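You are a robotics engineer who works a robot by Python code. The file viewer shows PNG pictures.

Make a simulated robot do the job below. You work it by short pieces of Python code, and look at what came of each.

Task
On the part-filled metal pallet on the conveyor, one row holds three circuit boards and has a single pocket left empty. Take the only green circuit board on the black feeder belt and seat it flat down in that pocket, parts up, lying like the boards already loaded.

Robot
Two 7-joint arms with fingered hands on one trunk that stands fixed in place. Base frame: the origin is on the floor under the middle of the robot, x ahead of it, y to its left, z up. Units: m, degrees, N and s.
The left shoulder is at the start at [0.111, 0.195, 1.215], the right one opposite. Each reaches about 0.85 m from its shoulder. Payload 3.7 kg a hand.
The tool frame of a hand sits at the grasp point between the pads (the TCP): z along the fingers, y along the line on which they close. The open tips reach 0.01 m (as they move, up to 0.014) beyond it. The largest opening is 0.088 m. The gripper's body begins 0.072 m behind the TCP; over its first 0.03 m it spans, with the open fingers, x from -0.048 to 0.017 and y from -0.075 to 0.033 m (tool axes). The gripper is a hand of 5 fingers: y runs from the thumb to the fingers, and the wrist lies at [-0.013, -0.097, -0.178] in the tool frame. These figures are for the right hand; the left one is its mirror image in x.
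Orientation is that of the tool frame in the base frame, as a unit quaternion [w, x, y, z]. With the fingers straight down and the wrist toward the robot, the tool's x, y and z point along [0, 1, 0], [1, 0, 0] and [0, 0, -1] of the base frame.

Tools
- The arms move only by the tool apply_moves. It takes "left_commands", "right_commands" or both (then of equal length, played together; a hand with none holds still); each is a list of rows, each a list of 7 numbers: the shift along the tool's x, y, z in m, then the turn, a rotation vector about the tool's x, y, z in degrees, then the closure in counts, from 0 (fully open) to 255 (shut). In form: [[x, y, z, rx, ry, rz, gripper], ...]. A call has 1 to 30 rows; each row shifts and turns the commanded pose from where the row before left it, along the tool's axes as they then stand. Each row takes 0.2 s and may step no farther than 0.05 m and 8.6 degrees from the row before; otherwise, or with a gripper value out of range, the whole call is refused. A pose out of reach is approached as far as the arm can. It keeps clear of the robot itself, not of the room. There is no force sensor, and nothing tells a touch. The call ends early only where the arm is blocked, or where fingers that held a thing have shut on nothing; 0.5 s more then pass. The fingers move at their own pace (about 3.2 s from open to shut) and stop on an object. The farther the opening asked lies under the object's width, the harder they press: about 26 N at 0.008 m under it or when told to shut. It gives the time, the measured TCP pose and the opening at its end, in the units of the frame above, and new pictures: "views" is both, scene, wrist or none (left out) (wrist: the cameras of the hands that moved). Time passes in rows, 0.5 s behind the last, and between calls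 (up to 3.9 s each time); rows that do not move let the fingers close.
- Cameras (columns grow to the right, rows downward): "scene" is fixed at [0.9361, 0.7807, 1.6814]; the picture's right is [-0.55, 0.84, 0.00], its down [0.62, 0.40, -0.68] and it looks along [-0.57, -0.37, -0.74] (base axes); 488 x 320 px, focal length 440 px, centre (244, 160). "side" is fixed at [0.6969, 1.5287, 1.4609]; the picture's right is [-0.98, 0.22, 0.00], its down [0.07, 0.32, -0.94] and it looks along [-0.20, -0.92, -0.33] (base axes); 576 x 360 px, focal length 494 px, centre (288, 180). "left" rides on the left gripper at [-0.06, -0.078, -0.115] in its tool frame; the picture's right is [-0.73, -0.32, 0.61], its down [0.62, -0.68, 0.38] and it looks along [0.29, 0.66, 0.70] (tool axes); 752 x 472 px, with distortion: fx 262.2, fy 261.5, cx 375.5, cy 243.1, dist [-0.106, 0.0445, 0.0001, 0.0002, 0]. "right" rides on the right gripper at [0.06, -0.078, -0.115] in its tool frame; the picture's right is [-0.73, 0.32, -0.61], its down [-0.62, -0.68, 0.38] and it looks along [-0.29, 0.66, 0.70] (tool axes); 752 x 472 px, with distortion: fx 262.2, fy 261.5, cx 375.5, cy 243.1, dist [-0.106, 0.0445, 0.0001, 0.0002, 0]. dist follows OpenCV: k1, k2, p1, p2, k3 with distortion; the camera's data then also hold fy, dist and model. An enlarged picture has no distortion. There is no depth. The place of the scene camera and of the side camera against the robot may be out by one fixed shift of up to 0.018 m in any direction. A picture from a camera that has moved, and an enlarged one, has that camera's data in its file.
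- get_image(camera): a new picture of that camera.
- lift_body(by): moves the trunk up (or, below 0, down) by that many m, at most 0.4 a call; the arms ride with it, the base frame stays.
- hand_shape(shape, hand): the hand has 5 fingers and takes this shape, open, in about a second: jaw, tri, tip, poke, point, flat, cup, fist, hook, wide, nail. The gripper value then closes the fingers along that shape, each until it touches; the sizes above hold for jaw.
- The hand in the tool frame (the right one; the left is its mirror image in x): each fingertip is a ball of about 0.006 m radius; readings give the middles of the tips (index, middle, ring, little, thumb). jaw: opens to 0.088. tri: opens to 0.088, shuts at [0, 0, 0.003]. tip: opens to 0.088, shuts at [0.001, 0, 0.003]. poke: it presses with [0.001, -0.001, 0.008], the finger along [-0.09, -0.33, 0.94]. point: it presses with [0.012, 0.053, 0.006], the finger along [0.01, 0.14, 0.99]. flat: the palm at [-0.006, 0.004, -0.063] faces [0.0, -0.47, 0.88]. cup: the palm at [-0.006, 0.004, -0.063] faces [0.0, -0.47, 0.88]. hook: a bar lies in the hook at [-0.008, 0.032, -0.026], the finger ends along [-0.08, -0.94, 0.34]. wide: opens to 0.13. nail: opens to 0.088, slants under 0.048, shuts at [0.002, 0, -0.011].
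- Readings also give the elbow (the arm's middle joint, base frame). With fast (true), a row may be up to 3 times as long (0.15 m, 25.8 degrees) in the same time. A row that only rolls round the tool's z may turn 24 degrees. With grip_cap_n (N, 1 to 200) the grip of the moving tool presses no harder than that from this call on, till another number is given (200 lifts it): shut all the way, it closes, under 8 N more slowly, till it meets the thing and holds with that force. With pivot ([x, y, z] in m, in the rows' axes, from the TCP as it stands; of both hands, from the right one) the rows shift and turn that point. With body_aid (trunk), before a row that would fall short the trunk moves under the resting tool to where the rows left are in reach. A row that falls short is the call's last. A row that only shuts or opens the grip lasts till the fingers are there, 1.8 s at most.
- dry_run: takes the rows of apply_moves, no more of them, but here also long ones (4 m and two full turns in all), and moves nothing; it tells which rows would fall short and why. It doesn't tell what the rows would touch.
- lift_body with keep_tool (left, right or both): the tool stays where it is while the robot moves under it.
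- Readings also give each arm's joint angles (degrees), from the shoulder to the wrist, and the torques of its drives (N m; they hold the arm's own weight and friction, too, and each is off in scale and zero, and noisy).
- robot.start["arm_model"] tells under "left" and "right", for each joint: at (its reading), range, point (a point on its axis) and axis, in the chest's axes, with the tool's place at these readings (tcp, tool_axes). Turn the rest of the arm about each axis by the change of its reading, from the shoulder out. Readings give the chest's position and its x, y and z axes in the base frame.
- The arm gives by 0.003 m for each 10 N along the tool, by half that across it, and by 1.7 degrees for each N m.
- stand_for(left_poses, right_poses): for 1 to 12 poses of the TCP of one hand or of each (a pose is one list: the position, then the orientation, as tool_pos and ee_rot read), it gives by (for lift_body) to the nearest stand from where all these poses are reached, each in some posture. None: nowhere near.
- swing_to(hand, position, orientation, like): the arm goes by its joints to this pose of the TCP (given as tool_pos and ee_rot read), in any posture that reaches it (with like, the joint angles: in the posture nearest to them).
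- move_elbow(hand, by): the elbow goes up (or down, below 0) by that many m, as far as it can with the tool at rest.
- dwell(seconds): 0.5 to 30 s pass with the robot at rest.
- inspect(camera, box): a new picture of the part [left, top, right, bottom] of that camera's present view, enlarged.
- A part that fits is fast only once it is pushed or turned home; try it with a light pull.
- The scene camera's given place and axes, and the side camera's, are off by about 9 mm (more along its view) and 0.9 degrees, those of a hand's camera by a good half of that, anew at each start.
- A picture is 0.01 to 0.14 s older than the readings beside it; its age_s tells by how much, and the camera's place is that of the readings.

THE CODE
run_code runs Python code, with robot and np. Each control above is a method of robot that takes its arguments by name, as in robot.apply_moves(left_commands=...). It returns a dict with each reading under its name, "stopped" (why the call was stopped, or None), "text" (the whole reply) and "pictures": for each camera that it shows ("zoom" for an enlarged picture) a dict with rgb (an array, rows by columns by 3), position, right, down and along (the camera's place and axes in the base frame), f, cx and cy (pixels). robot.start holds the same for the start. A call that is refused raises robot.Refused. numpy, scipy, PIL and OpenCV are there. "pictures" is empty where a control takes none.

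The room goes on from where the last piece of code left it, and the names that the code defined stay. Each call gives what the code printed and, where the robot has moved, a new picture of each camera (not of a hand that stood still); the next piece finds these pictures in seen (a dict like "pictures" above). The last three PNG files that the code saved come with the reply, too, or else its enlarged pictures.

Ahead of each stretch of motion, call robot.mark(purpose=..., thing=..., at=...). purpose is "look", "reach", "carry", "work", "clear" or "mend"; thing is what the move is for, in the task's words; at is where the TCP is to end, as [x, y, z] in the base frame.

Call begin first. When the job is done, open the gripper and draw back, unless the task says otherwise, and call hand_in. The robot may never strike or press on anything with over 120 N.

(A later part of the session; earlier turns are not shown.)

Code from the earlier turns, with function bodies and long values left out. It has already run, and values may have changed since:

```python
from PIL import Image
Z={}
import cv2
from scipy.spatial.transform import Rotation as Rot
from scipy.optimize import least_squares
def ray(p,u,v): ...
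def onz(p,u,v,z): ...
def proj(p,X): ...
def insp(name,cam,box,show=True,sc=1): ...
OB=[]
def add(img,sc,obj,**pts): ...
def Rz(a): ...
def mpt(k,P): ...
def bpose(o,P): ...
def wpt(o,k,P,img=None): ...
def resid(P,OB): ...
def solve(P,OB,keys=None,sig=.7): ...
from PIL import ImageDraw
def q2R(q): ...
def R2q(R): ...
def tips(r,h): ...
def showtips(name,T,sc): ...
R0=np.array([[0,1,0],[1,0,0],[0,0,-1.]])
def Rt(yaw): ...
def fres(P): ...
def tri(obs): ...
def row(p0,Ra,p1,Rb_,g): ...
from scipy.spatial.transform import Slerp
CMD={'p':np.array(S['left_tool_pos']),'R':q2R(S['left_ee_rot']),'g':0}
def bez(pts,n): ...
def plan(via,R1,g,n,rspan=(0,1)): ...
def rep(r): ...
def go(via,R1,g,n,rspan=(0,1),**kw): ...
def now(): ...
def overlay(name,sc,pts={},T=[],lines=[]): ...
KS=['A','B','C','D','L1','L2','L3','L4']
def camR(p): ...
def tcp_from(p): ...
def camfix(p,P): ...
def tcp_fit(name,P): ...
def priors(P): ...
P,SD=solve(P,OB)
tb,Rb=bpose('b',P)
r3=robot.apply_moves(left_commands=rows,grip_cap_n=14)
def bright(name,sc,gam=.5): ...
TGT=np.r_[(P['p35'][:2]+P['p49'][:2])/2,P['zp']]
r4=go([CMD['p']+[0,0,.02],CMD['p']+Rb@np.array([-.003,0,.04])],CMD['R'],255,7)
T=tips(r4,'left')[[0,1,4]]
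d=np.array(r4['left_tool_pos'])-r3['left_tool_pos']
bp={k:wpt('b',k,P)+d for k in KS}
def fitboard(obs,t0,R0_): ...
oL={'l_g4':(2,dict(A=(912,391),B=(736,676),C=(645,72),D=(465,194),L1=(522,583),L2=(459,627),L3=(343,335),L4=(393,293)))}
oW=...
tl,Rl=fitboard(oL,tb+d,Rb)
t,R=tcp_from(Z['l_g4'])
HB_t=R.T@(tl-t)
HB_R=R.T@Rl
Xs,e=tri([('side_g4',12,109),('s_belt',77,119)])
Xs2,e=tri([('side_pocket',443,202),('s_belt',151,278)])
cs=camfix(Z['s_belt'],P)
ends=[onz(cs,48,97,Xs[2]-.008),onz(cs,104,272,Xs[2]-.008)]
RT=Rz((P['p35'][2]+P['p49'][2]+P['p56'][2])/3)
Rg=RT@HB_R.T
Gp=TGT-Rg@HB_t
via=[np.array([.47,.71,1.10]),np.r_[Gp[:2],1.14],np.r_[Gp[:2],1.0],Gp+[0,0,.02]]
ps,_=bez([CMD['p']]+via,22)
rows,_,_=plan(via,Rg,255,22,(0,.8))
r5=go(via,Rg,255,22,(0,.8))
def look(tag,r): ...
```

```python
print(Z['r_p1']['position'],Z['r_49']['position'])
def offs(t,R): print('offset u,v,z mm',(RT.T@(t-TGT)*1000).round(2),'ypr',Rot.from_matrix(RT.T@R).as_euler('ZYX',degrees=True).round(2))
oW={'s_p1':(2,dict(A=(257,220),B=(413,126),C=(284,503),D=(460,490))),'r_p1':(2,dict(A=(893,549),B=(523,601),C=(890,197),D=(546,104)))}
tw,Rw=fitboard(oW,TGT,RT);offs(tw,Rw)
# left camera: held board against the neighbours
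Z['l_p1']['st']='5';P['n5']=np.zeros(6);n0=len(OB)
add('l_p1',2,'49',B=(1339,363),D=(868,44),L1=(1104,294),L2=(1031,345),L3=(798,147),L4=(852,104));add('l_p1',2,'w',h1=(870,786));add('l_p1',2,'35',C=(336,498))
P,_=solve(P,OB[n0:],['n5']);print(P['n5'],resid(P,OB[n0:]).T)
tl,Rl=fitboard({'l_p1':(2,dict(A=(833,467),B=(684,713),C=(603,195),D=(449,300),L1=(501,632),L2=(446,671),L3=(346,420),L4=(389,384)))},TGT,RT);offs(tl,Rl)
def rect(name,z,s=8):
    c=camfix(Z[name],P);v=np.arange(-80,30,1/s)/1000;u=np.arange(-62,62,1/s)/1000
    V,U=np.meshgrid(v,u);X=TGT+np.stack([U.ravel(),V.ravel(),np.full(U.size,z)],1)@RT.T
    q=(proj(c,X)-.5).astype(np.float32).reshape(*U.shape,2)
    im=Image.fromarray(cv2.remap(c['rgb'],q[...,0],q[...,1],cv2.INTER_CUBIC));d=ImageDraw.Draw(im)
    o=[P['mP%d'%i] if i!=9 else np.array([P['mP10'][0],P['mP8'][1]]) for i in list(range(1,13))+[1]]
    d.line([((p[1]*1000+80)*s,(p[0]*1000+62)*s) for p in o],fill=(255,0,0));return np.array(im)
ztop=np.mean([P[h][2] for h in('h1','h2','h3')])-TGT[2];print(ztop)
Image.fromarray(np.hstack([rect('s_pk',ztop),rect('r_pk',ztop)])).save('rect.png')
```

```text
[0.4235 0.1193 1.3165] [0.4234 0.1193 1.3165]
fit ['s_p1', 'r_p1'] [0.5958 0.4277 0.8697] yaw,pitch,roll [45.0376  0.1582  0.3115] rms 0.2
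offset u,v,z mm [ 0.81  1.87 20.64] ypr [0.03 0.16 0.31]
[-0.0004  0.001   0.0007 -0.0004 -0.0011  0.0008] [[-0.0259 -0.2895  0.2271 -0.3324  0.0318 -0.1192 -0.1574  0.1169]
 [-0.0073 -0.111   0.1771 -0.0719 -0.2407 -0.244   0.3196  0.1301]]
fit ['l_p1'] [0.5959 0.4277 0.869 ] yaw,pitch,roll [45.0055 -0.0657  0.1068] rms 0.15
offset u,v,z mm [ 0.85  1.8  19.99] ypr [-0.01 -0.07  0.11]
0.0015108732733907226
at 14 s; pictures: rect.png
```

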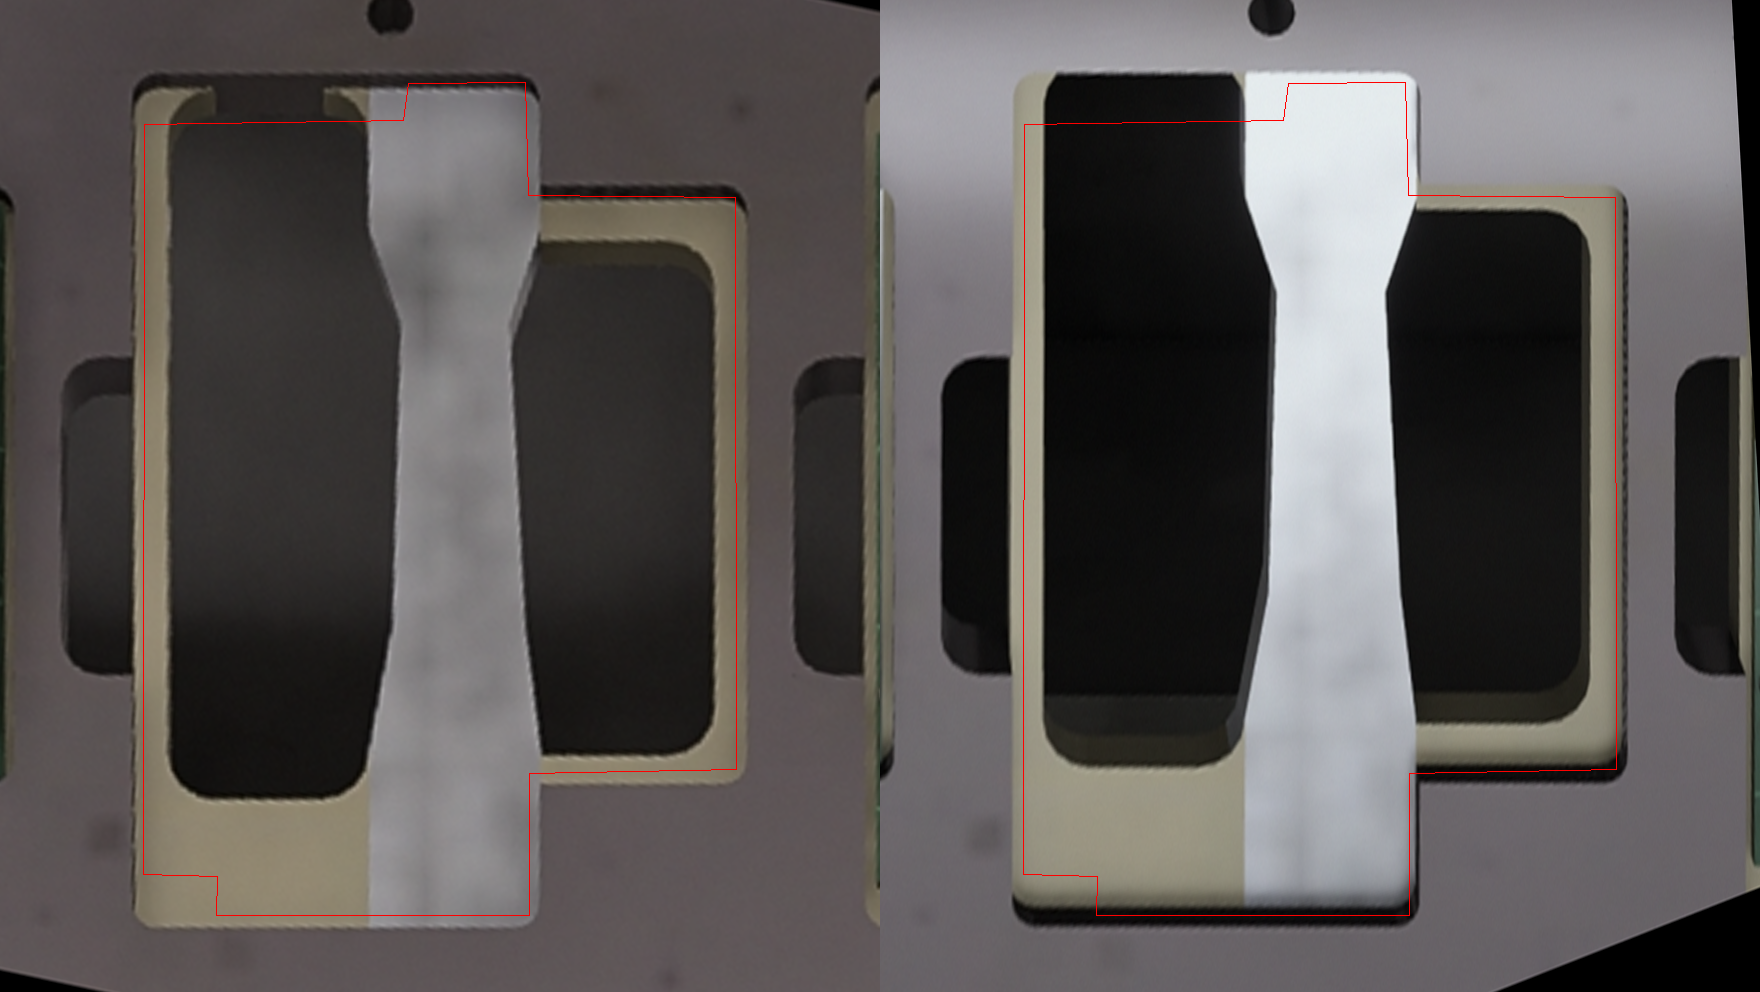

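```python
Gp=CMD['p']+RT@np.array([-.0008,-.0018,-.0203])
robot.mark(purpose='carry',thing='green circuit board to the empty pocket',at=[float(x) for x in Gp])
r6=go([Gp+[0,0,.012],Gp+[0,0,.005]],CMD['R'],255,5)
look('p2',r6)
```

```text
stopped None t 15.4
left_tool_pos [0.5938, 0.4233, 0.8653]
left_ee_rot [0.012, 0.388, 0.922, -0.004]
left_width 0.069
left_fingertips [[-0.0068, 0.0398, 0.0049], [0.0078, 0.0374, 0.0026], [0.021, -0.0044, -0.0548], [0.0308, -0.004, -0.0586], [-0.0029, -0.036, 0.0027]]
left_joint angles [34.5, 53.3, -26.1, 96.8, 23.3, -78.5, 67.8]
left_joint torques [11.1, 10.0, 6.44, 3.51, -0.48, 0.49, 0.15]
left_elbow [0.2175, 0.4566, 1.0306]
chest position [0.0912, 0.0003, 1.2195]
cmd [0.5941 0.4223 0.8655] err [-0.0003  0.001  -0.0002] [-0.1758  0.2052 -0.1779]
l_p2 {'A': (832, 469), 'B': (681, 715), 'C': (603, 196), 'D': (449, 301), 'L1': (499, 633), 'L2': (443, 673), 'L3': (345, 421), 'L4': (388, 385), '49A': (1480, 40), '49B': (1313, 326), '49C': (1028, -141), '49D': (825, 3), '49L1': (1062, 254), '49L2': (983, 309), '49L3': (747, 107), '49L4': (803, 61), 'h1': (811, 785), 'h2': (275, 278)}
s_p2 {'A': (250, 255), 'B': (406, 162), 'C': (275, 537), 'D': (449, 525), 'L1': (472, 190), 'L2': (521, 181), 'L3': (550, 390), 'L4': (499, 399), '49A': (-150, 341), '49B': (15, 245), '49C': (-144, 629), '49D': (33, 617), '49L1': (73, 274), '49L2': (122, 265), '49L3': (137, 479), '49L4': (85, 488), 'h1': (360, 123), 'h2': (656, 710)}
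r_p2 {'A': (938, 617), 'B': (586, 672), 'C': (936, 274), 'D': (607, 190), 'L1': (415, 493), 'L2': (292, 478), 'L3': (317, 181), 'L4': (435, 202), '49A': (1616, 703), '49B': (1367, 757), '49C': (1585, 403), '49D': (1339, 338), '49L1': (1251, 610), '49L2': (1163, 599), '49L3': (1153, 344), '49L4': (1238, 359), 'h1': (684, 775), 'h2': (252, -115)}
at 15 s; pictures: scene, left, side, l_p2.png, s_p2.png, r_p2.png
```

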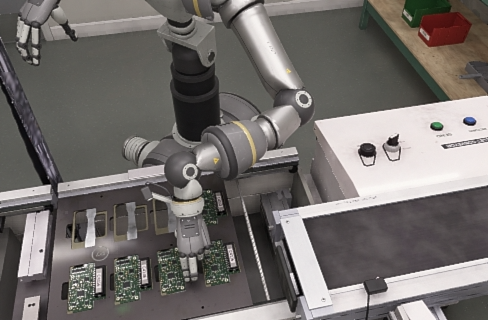

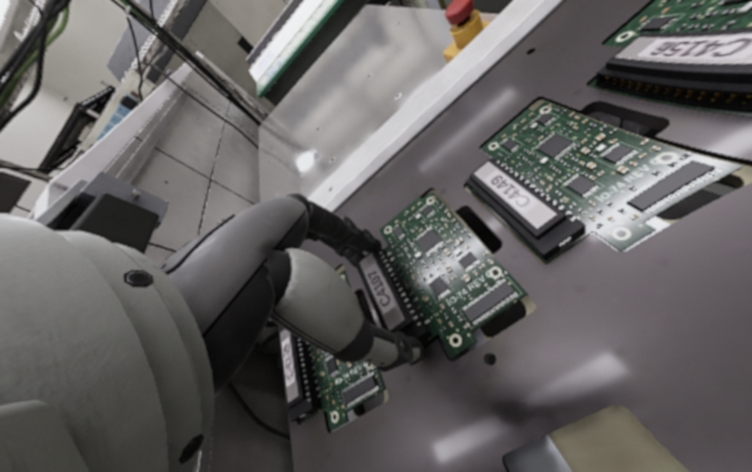

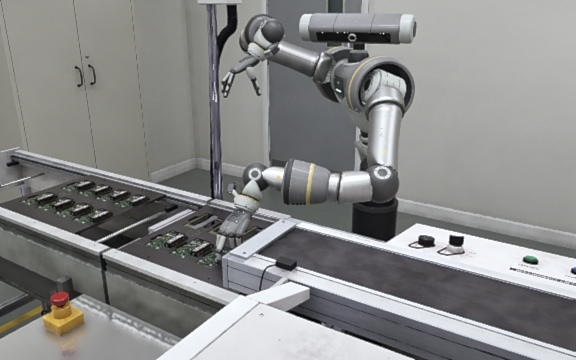

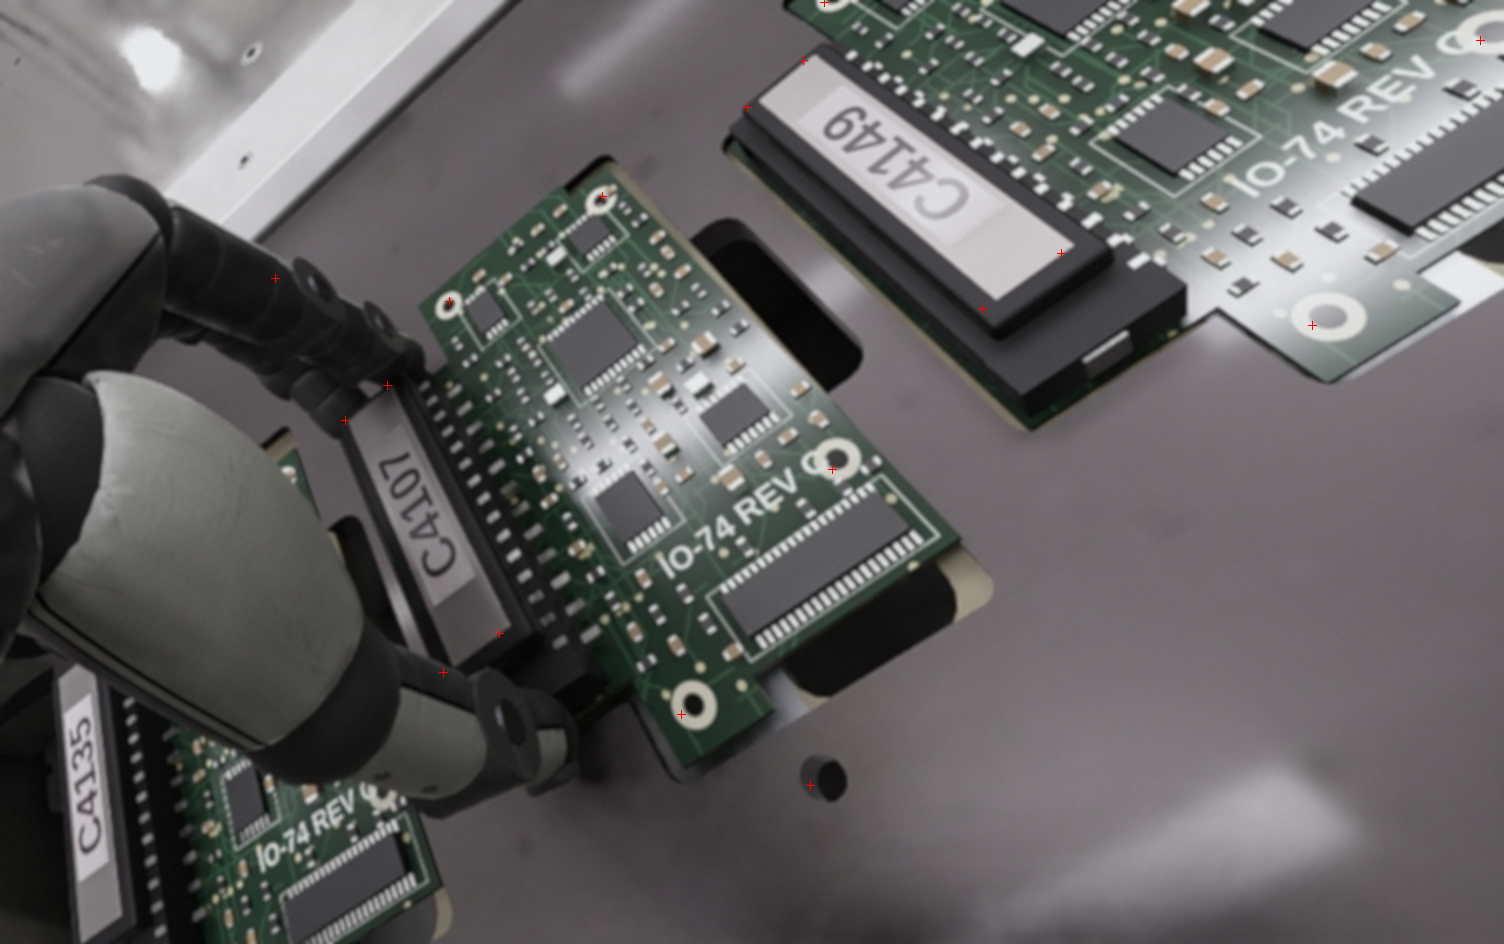

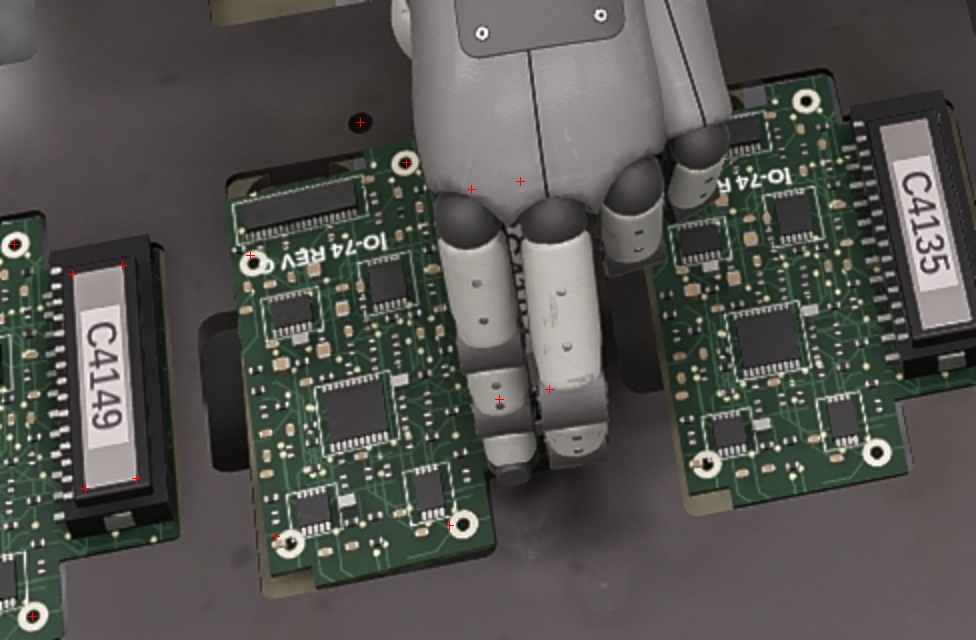

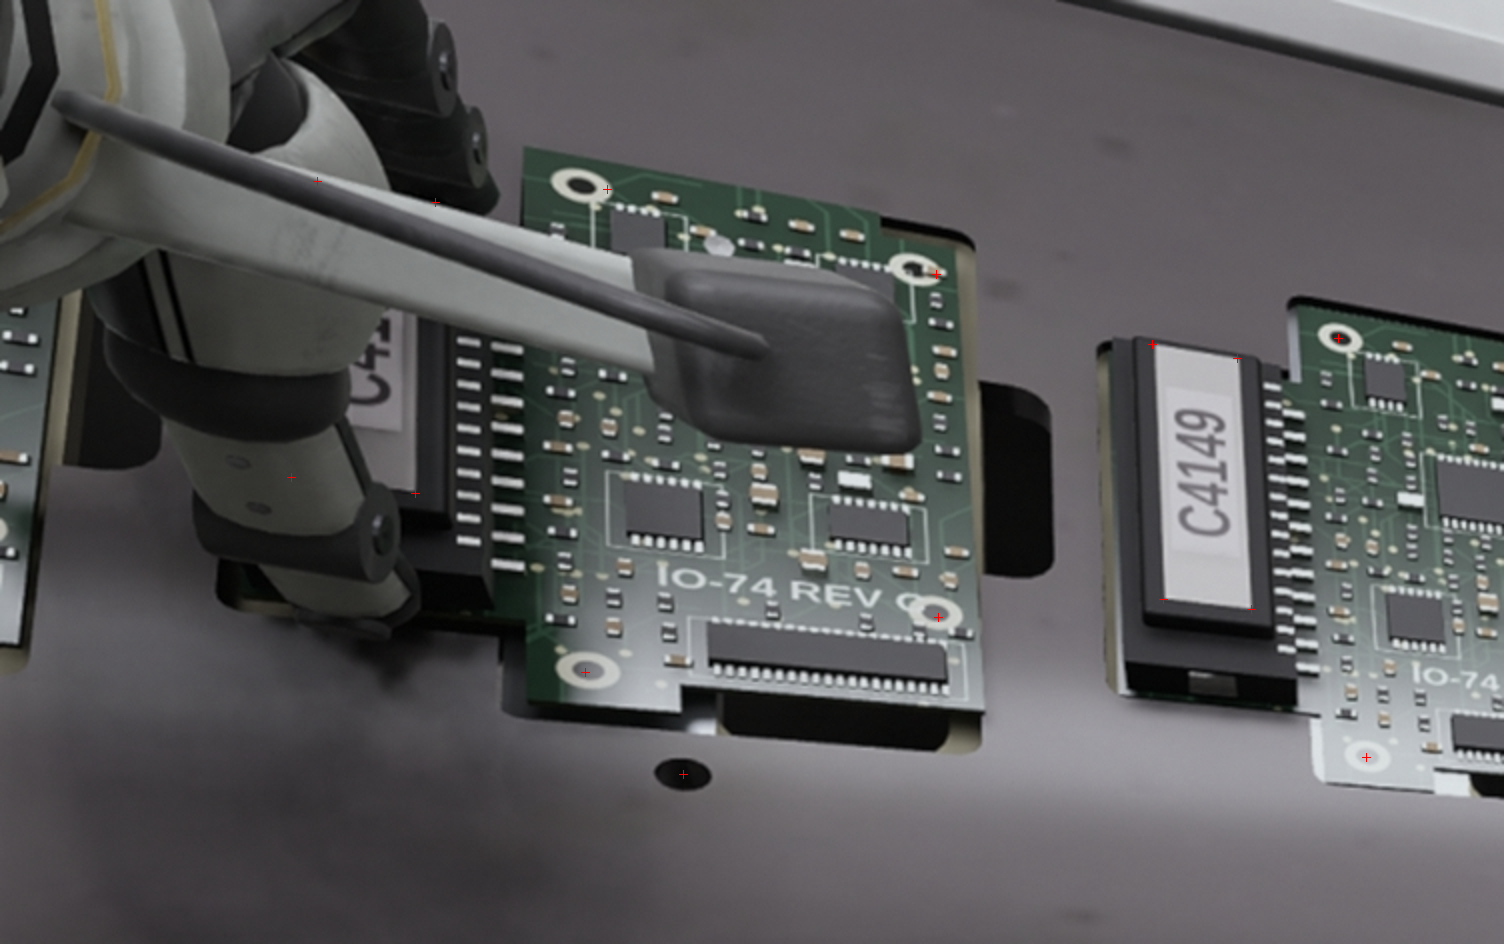

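```python
oW={'s_p2':(2,dict(A=(253,262),B=(405,163),C=(290,543),D=(463,524))),'r_p2':(2,dict(A=(935,613),B=(588,670),C=(915,270),D=(581,186)))}
tw,Rw=fitboard(oW,TGT,RT);offs(tw,Rw)
Z['l_p2']['st']='6';P['n6']=np.zeros(6);n0=len(OB)
add('l_p2',2,'49',B=(1328,316),L1=(1076,245),L2=(997,301),L3=(758,100),L4=(814,54));add('l_p2',2,'w',h1=(824,778))
P,_=solve(P,OB[n0:],['n6']);print(P['n6'],resid(P,OB[n0:]).T)
tl,Rl=fitboard({'l_p2':(2,dict(A=(837,459),B=(694,705),C=(601,200),D=(448,305),L1=(511,629),L2=(455,669),L3=(348,423),L4=(391,387)))},TGT,RT);offs(tl,Rl)
print(tcp_fit('l_p1',P)[0],tcp_fit('l_p2',P)[0])
t,R=tcp_fit('l_p2',P);print((t+np.array(r6['left_fingertips'])@R.T-tl)@Rl)
a=insp('l_p2b','left',[335,150,600,400],False)
print(cv2.phaseCorrelate(a['rgb'][250:380,300:470].mean(2),Z['l_p2']['rgb'][250:380,300:470].mean(2)))
insp('side_p2','side',[180,228,244,272],False);bright('side_p2',2,.7)
```

```text
fit ['s_p2', 'r_p2'] [0.5965 0.425  0.854 ] yaw,pitch,roll [46.6878  0.6827  1.7567] rms 0.19
offset u,v,z mm [-0.57 -0.57  5.  ] ypr [1.68 0.68 1.76]
[-0.0014  0.0013  0.0003 -0.0003 -0.0002  0.0001] [[ 0.2885 -0.0901 -0.2062 -0.388  -0.2644 -0.0551]
 [ 0.2162  0.0658 -0.0504  0.1962 -0.1116  0.0708]]
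fit ['l_p2'] [0.5967 0.4253 0.853 ] yaw,pitch,roll [46.6005  0.2548  1.32  ] rms 0.19
offset u,v,z mm [-0.27 -0.5   3.95] ypr [1.59 0.25 1.32]
[0.5925 0.4261 0.8809] [0.5933 0.4242 0.8655]
[[ 0.0363 -0.0066  0.0082]
 [ 0.0345  0.0082  0.0098]
 [-0.0071  0.0258  0.0661]
 [-0.0063  0.0357  0.0695]
 [-0.0393  0.0004  0.0096]]
((-0.003776803293789044, 0.4975688258080595), 1.0070885807788654)
at 15 s; pictures: side_p2.png
```

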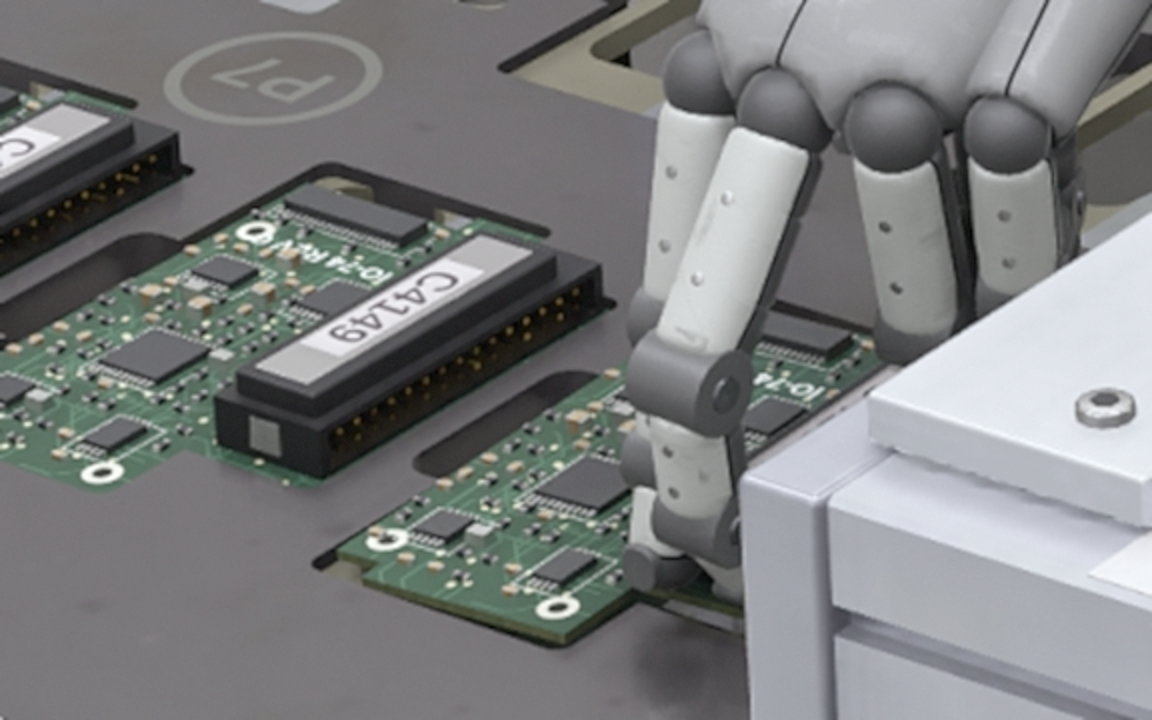

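```python
oW['side_p2']=(2,dict(C=(387,540),D=(557,607)))
tw,Rw=fitboard(oW,TGT,RT);offs(tw,Rw)
dR=RT@Rw.T
Rn=dR@CMD['R'];Gp=TGT+dR@(CMD['p']-tw)
print(CMD['p'],Gp)
robot.mark(purpose='carry',thing='green circuit board into the empty pocket',at=[float(x) for x in Gp])
h=tw[2]-TGT[2]
Rm=Slerp([0,1],Rot.from_matrix([CMD['R'],Rn]))(.6).as_matrix()
W=[(CMD['p'],CMD['R']),(.4*CMD['p']+.6*(Gp+[0,0,h]),Rm),(Gp+[0,0,h-.0003],Rn),(Gp+[0,0,h-.0012],Rn),(Gp+[0,0,.002],Rn),(Gp+[0,0,.0007],Rn),(Gp+[0,0,-.0002],Rn)]
r7=robot.apply_moves(left_commands=[row(*W[i],*W[i+1],255) for i in range(len(W)-1)]);CMD.update(p=W[-1][0],R=Rn);rep(r7)
def look2(tag):
    insp('l_'+tag,'left',[335,150,600,400],False);insp('s_'+tag,'scene',[135,232,235,300],False);insp('r_'+tag,'right',[5,105,175,205],False);insp('side_'+tag,'side',[180,228,244,272],False)
    bp={k:TGT+RT@mpt(k,P) for k in KS}
    for c in ['side','s','r']:overlay(c+'_'+tag,2,bp)
look2('p3')
```

```text
fit ['s_p2', 'r_p2', 'side_p2'] [0.5966 0.425  0.8542] yaw,pitch,roll [46.671   0.6265  1.947 ] rms 0.23
offset u,v,z mm [-0.54 -0.59  5.15] ypr [1.66 0.63 1.95]
[0.5941 0.4223 0.8655] [0.5936 0.4234 0.8603]
stopped None t 16.9
left_tool_pos [0.5933, 0.4236, 0.8618]
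left_ee_rot [0.031, 0.398, 0.917, -0.002]
left_width 0.0658
left_fingertips [[-0.0057, 0.0397, 0.0052], [0.0076, 0.0362, 0.0043], [0.021, -0.0044, -0.0548], [0.0308, -0.004, -0.0586], [-0.0005, -0.0349, 0.0032]]
left_joint angles [32.2, 54.1, -25.1, 97.4, 23.3, -74.8, 68.3]
left_joint torques [10.64, 10.02, 6.46, 3.4, -0.51, 0.46, 0.16]
left_elbow [0.207, 0.4569, 1.0337]
chest position [0.0912, 0.0003, 1.2195]
cmd [0.5936 0.4234 0.8601] err [-0.0003  0.0002  0.0017] [ 0.1108 -0.0675  0.2024]
side_p3 {'A': (686, 370), 'B': (936, 385), 'C': (390, 552), 'D': (555, 630), 'L1': (931, 378), 'L2': (987, 395), 'L3': (769, 537), 'L4': (711, 518)}
s_p3 {'A': (261, 265), 'B': (416, 172), 'C': (287, 545), 'D': (461, 533), 'L1': (482, 199), 'L2': (530, 190), 'L3': (560, 398), 'L4': (510, 408)}
r_p3 {'A': (927, 630), 'B': (577, 687), 'C': (923, 287), 'D': (595, 204), 'L1': (406, 509), 'L2': (282, 495), 'L3': (306, 198), 'L4': (423, 218)}
at 17 s; pictures: scene, left, side, side_p3.png, s_p3.png, r_p3.png
```

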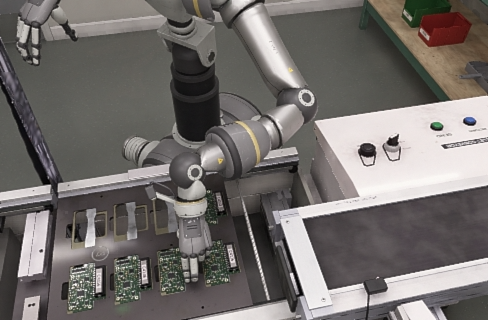

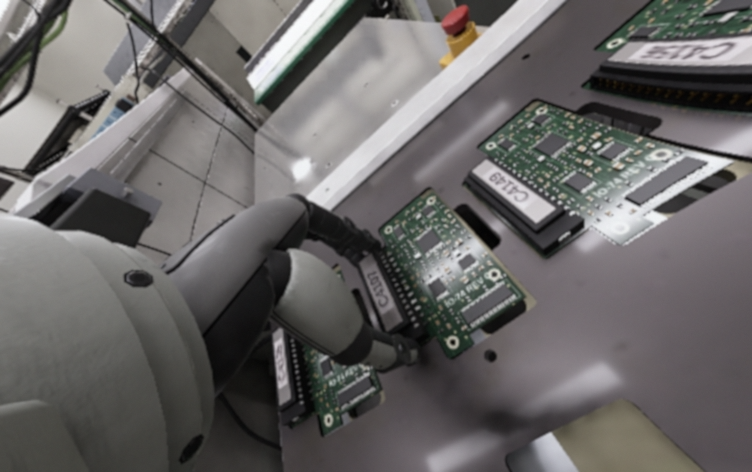

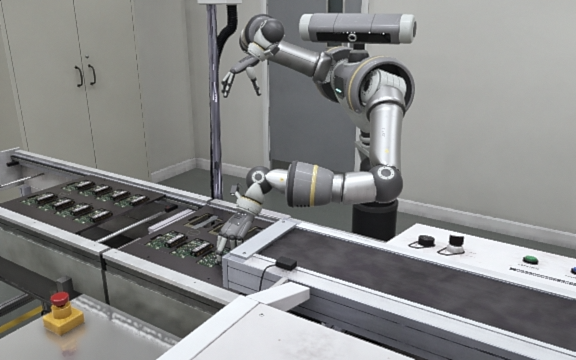

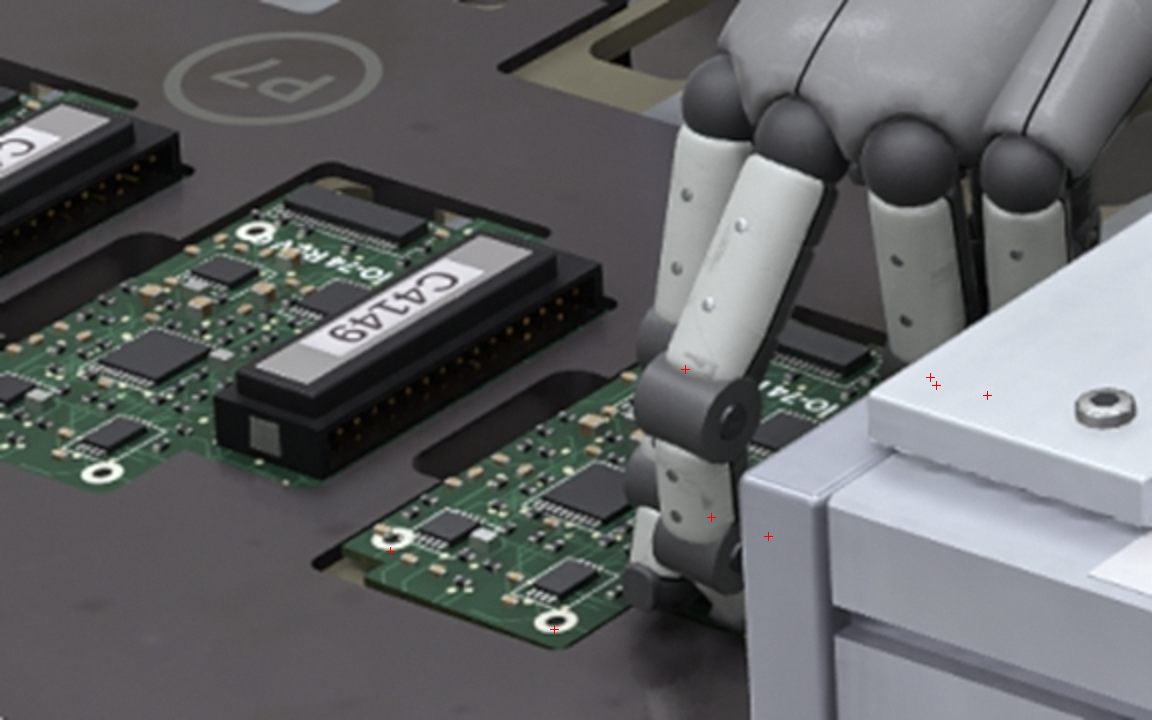

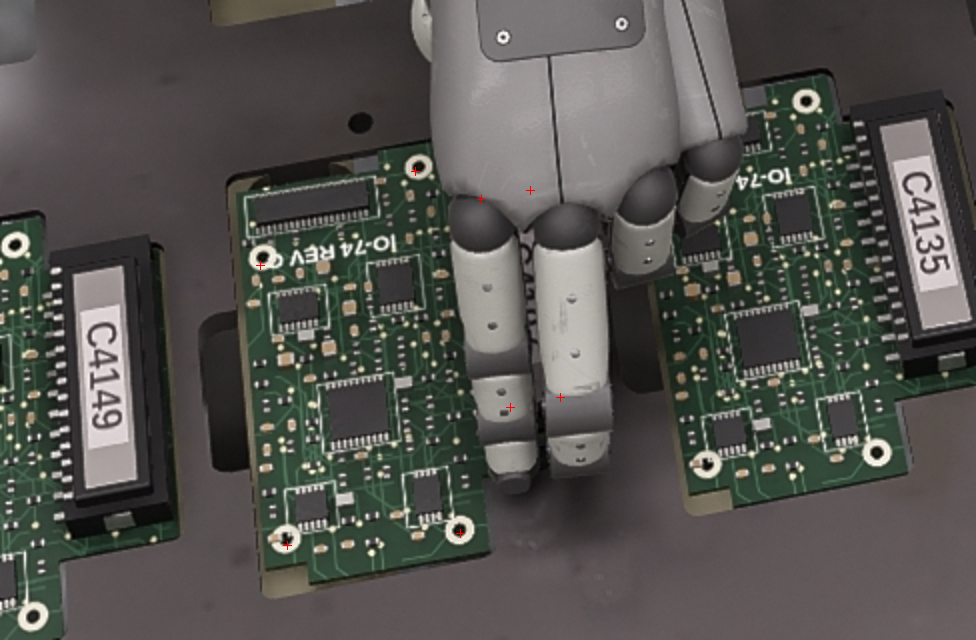

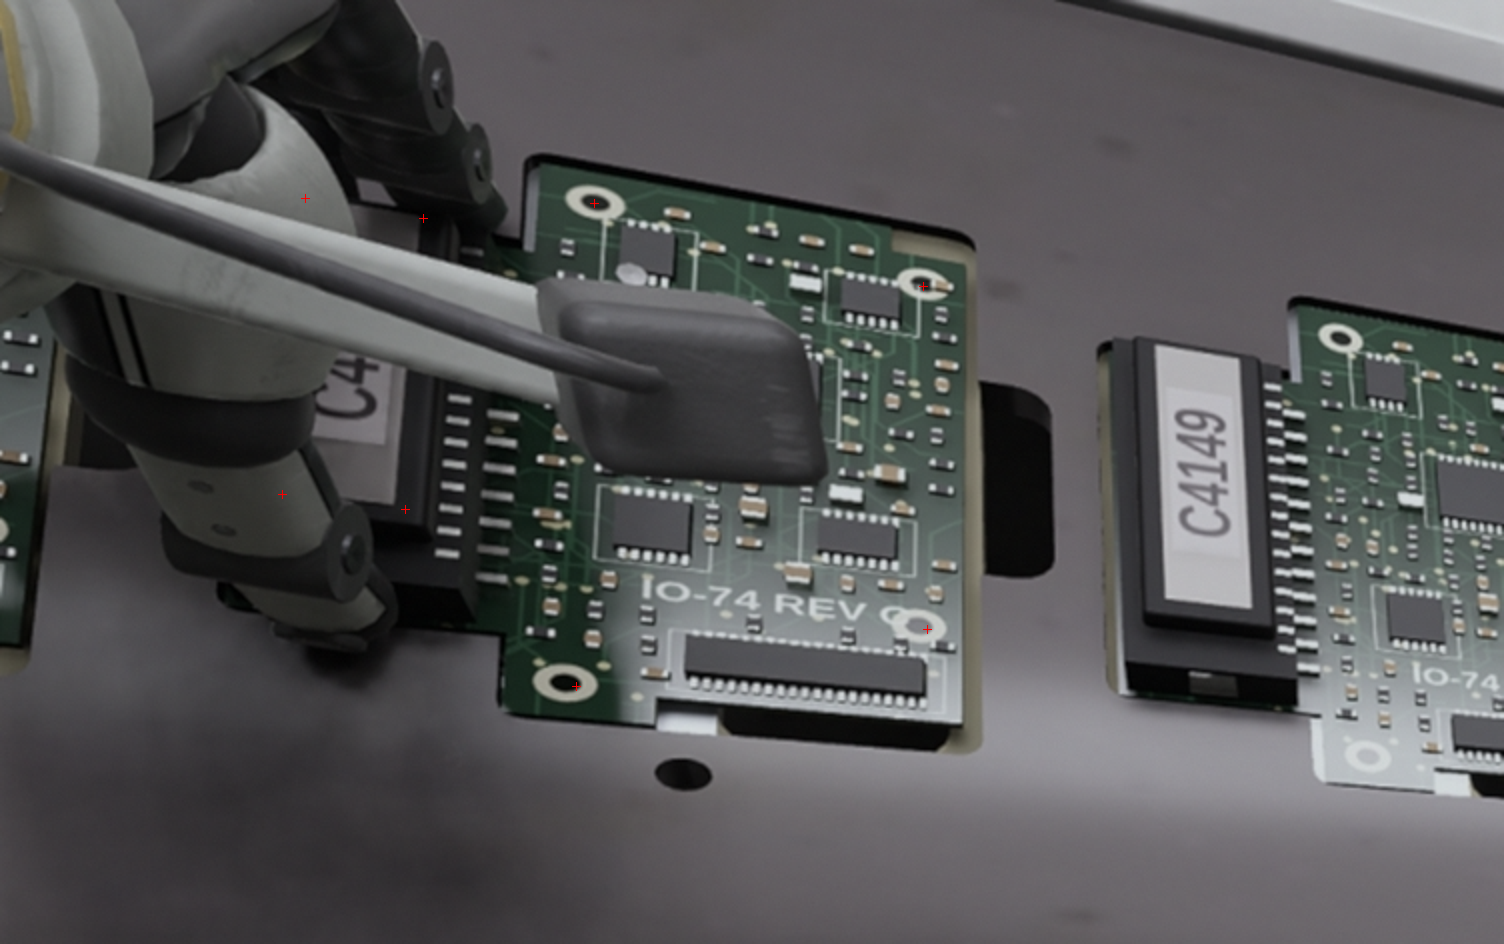

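```python
oW={'s_p3':(2,dict(A=(263,257),B=(418,167),C=(286,539),D=(459,529))),'r_p3':(2,dict(A=(919,625),B=(565,683),C=(922,284),D=(595,202),L1=(392,505))),'side_p3':(2,dict(C=(391,538),D=(555,621)))}
tw,Rw=fitboard(oW,TGT,RT);offs(tw,Rw)
def corners(t,R):
    for k in ['P1','P3','P4','P6','P7','P10','P12']:print(k,((RT.T@(t+R@mpt(k,P)-TGT)-mpt(k,P))*1000).round(2))
corners(tw,Rw)
print((tips(r7,'left')-TGT)@RT)
```

```text
fit ['s_p3', 'r_p3', 'side_p3'] [0.5962 0.426  0.8498] yaw,pitch,roll [44.3166  0.1887 -1.2245] rms 0.33
offset u,v,z mm [-0.13  0.36  0.82] ypr [-0.69  0.19 -1.22]
P1 [-0.87  0.94  2.3 ]
P3 [-0.47  0.99  1.61]
P4 [-0.3   0.99  1.3 ]
P6 [0.02 0.81 0.69]
P7 [ 0.02 -0.06  0.45]
P10 [-0.77 -0.26  1.78]
P12 [-0.88 -0.19  2.  ]
[[ 0.0357 -0.0066  0.0088]
 [ 0.0326  0.0069  0.0088]
 [-0.0086  0.0251  0.0662]
 [-0.0079  0.0351  0.0694]
 [-0.0387  0.0012  0.0089]]
at 17 s; pictures: none, as the robot has not moved
```

```python
dR=Rot.from_rotvec(.8*Rot.from_matrix(RT@Rw.T).as_rotvec()).as_matrix()
Rn=dR@CMD['R'];Gp=TGT+dR@(CMD['p']-tw)
robot.mark(purpose='carry',thing='green circuit board down onto the pocket floor',at=[float(x) for x in Gp])
r8=go([Gp],Rn,255,2)
robot.mark(purpose='clear',thing='green circuit board seated in the pocket',at=[float(x) for x in Gp])
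r9=robot.apply_moves(left_commands=[[0,0,0,0,0,0,22]]);CMD['g']=22;rep(r9)
look2('p4')
```

```text
stopped None t 17.8
left_tool_pos [0.593, 0.4231, 0.861]
left_ee_rot [0.024, 0.398, 0.917, 0.001]
left_width 0.0658
left_fingertips [[-0.0066, 0.0394, 0.0046], [0.0076, 0.0362, 0.0043], [0.021, -0.0044, -0.0548], [0.0308, -0.004, -0.0586], [-0.0005, -0.0349, 0.0032]]
left_joint angles [32.8, 53.7, -25.6, 97.3, 22.8, -75.6, 68.1]
left_joint torques [10.3, 10.57, 6.39, 3.78, -0.44, 0.49, 0.2]
left_elbow [0.2093, 0.4537, 1.0332]
chest position [0.0912, 0.0003, 1.2195]
cmd [0.5941 0.423  0.8592] err [-0.0011  0.0001  0.0018] [-0.058  -0.049  -0.3436]
stopped None t 19.3
left_tool_pos [0.593, 0.4233, 0.8611]
left_ee_rot [0.024, 0.398, 0.917, 0.001]
left_width 0.0803
left_fingertips [[-0.0068, 0.0483, 0.0026], [0.0072, 0.0455, 0.0038], [0.0211, -0.0055, -0.0487], [0.031, -0.0062, -0.054], [-0.0001, -0.0466, 0.0018]]
left_joint angles [32.8, 53.8, -25.6, 97.3, 22.8, -75.6, 68.1]
left_joint torques [10.22, 10.57, 6.49, 3.57, -0.4, 0.43, 0.18]
left_elbow [0.2093, 0.4537, 1.0332]
chest position [0.0911, 0.0003, 1.2195]
cmd [0.5941 0.423  0.8592] err [-0.0011  0.0003  0.0019] [-0.058  -0.049  -0.3436]
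side_p4 {'A': (686, 370), 'B': (936, 385), 'C': (390, 552), 'D': (555, 630), 'L1': (931, 378), 'L2': (987, 395), 'L3': (769, 537), 'L4': (711, 518)}
s_p4 {'A': (261, 265), 'B': (416, 172), 'C': (287, 545), 'D': (461, 533), 'L1': (482, 199), 'L2': (530, 190), 'L3': (560, 398), 'L4': (510, 408)}
r_p4 {'A': (927, 629), 'B': (577, 687), 'C': (923, 286), 'D': (595, 204), 'L1': (406, 509), 'L2': (283, 495), 'L3': (306, 198), 'L4': (424, 218)}
at 19 s; pictures: scene, left, side, side_p4.png, s_p4.png, r_p4.png
```

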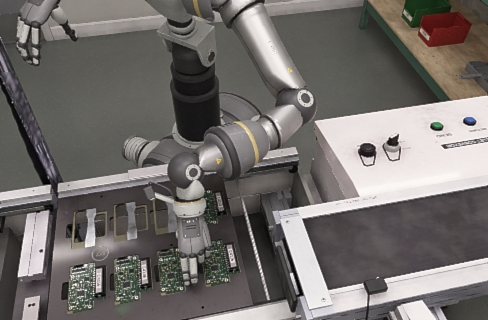

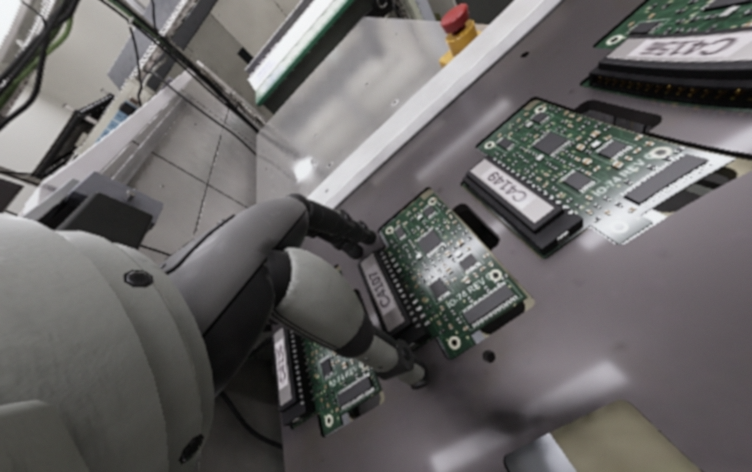

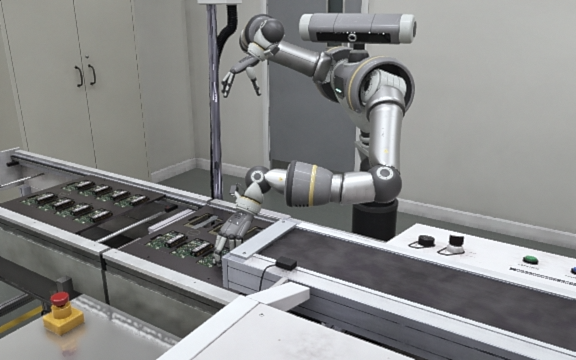

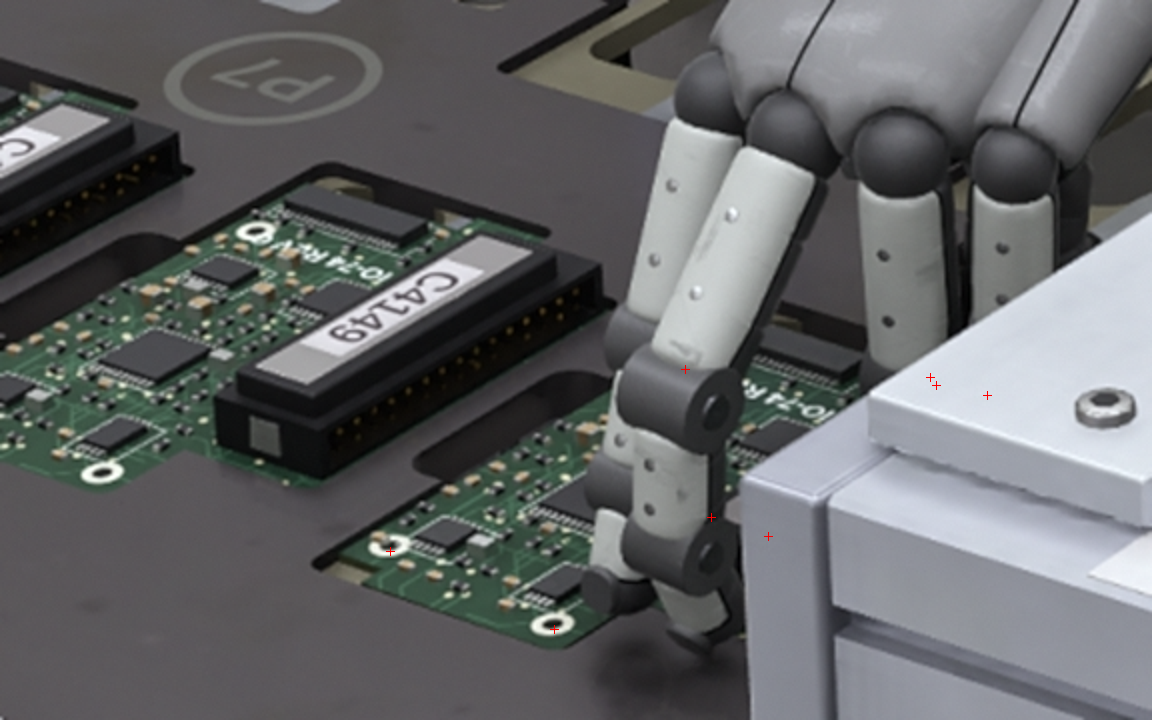

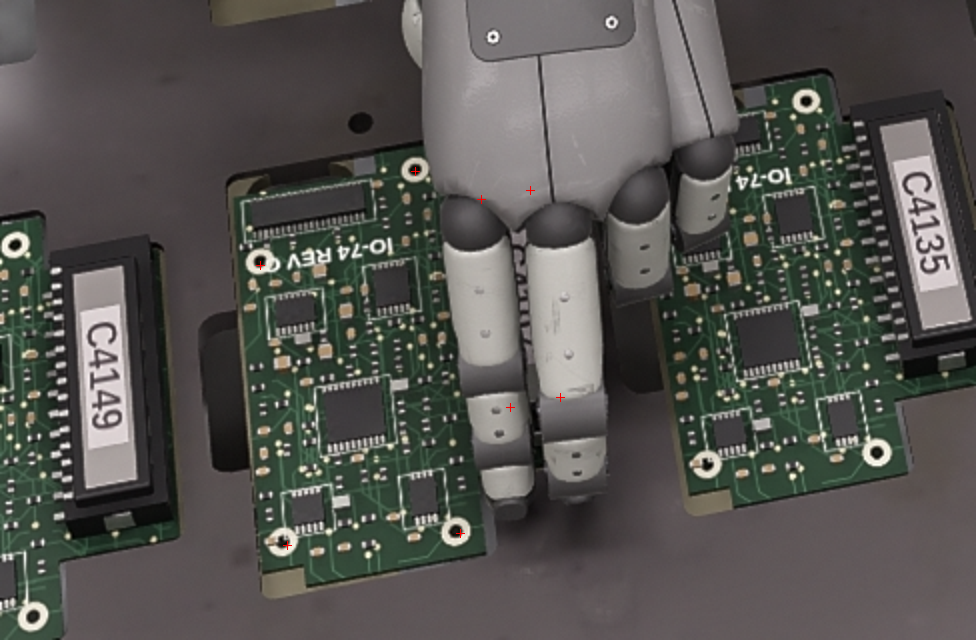

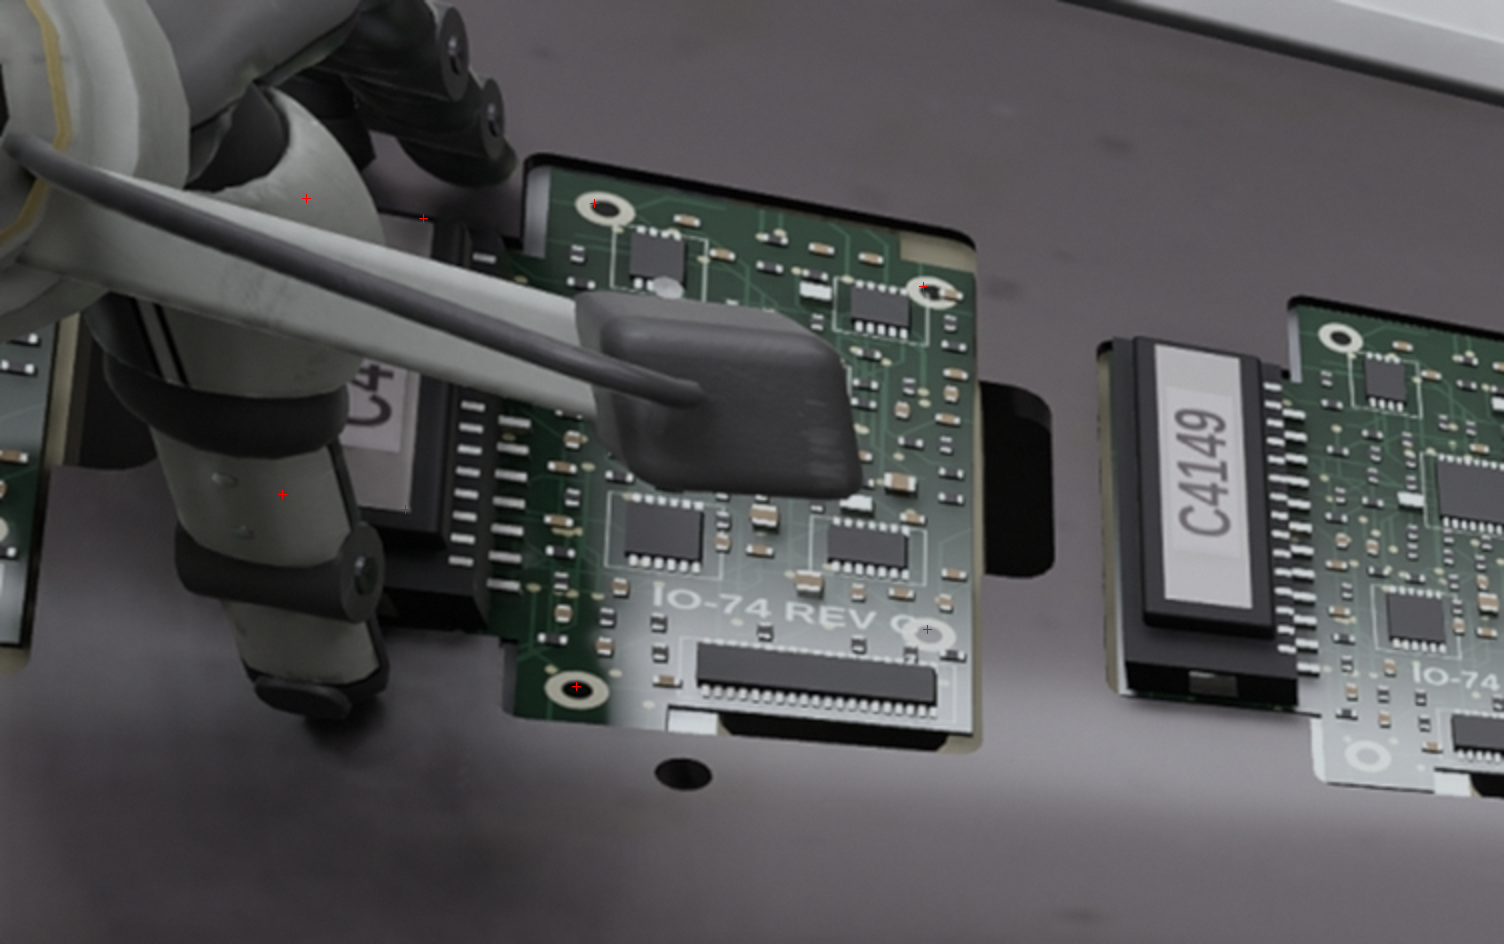

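```python
oW={'s_p4':(2,dict(A=(260,262),B=(415,169),C=(282,542),D=(456,531))),'r_p4':(2,dict(A=(929,634),B=(577,690),C=(932,292),D=(605,209),L1=(408,511),L4=(432,222))),'side_p4':(2,dict(C=(388,546),D=(552,624)))}
tw,Rw=fitboard(oW,TGT,RT);offs(tw,Rw);corners(tw,Rw)
if abs(tw[2]-TGT[2])<.0006 and Rw[2,2]>np.cos(np.radians(.6)):
    E=CMD['p']+np.array([-.05,-.03,.20])
    robot.mark(purpose='clear',thing='green circuit board seated in the pocket',at=[float(x) for x in E])
    r10=go([CMD['p']+[0,0,.12],E],CMD['R'],0,10)
    look2('p5')
```

```text
fit ['s_p4', 'r_p4', 'side_p4'] [0.5967 0.4251 0.8492] yaw,pitch,roll [44.3554 -0.0097 -0.0462] rms 0.3
offset u,v,z mm [-0.38 -0.56  0.16] ypr [-0.66 -0.01 -0.05]
P1 [-1.09 -0.03  0.2 ]
P3 [-0.71  0.03  0.17]
P4 [-0.54  0.03  0.16]
P6 [-0.24 -0.14  0.14]
P7 [-0.25 -0.96  0.15]
P10 [-0.99 -1.16  0.21]
P12 [-1.1  -1.1   0.22]
stopped None t 21.7
left_tool_pos [0.5427, 0.3925, 1.0613]
left_ee_rot [0.026, 0.397, 0.917, 0.001]
left_width 0.0871
left_fingertips [[-0.007, 0.0489, 0.0028], [0.0075, 0.0496, 0.0036], [0.0208, -0.006, -0.0469], [0.0312, -0.0062, -0.0531], [-0.0012, -0.0511, 0.0019]]
left_joint angles [45.4, 62.9, -16.6, 119.7, 39.8, -104.8, 68.0]
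left_joint torques [9.98, 8.72, 5.94, 1.54, -0.36, 0.4, 0.11]
left_elbow [0.2232, 0.4886, 1.0984]
chest position [0.0911, 0.0003, 1.2194]
cmd [0.5441 0.393  1.0592] err [-0.0014 -0.0005  0.0021] [-0.1514 -0.2597 -0.2388]
side_p5 {'A': (686, 370), 'B': (936, 385), 'C': (390, 552), 'D': (555, 630), 'L1': (931, 378), 'L2': (987, 395), 'L3': (769, 537), 'L4': (711, 518)}
s_p5 {'A': (261, 265), 'B': (416, 172), 'C': (287, 545), 'D': (461, 533), 'L1': (482, 199), 'L2': (530, 190), 'L3': (560, 398), 'L4': (510, 408)}
r_p5 {'A': (928, 630), 'B': (578, 687), 'C': (924, 287), 'D': (596, 204), 'L1': (407, 510), 'L2': (284, 495), 'L3': (307, 198), 'L4': (425, 219)}
at 22 s; pictures: scene, left, side, side_p5.png, s_p5.png, r_p5.png
```

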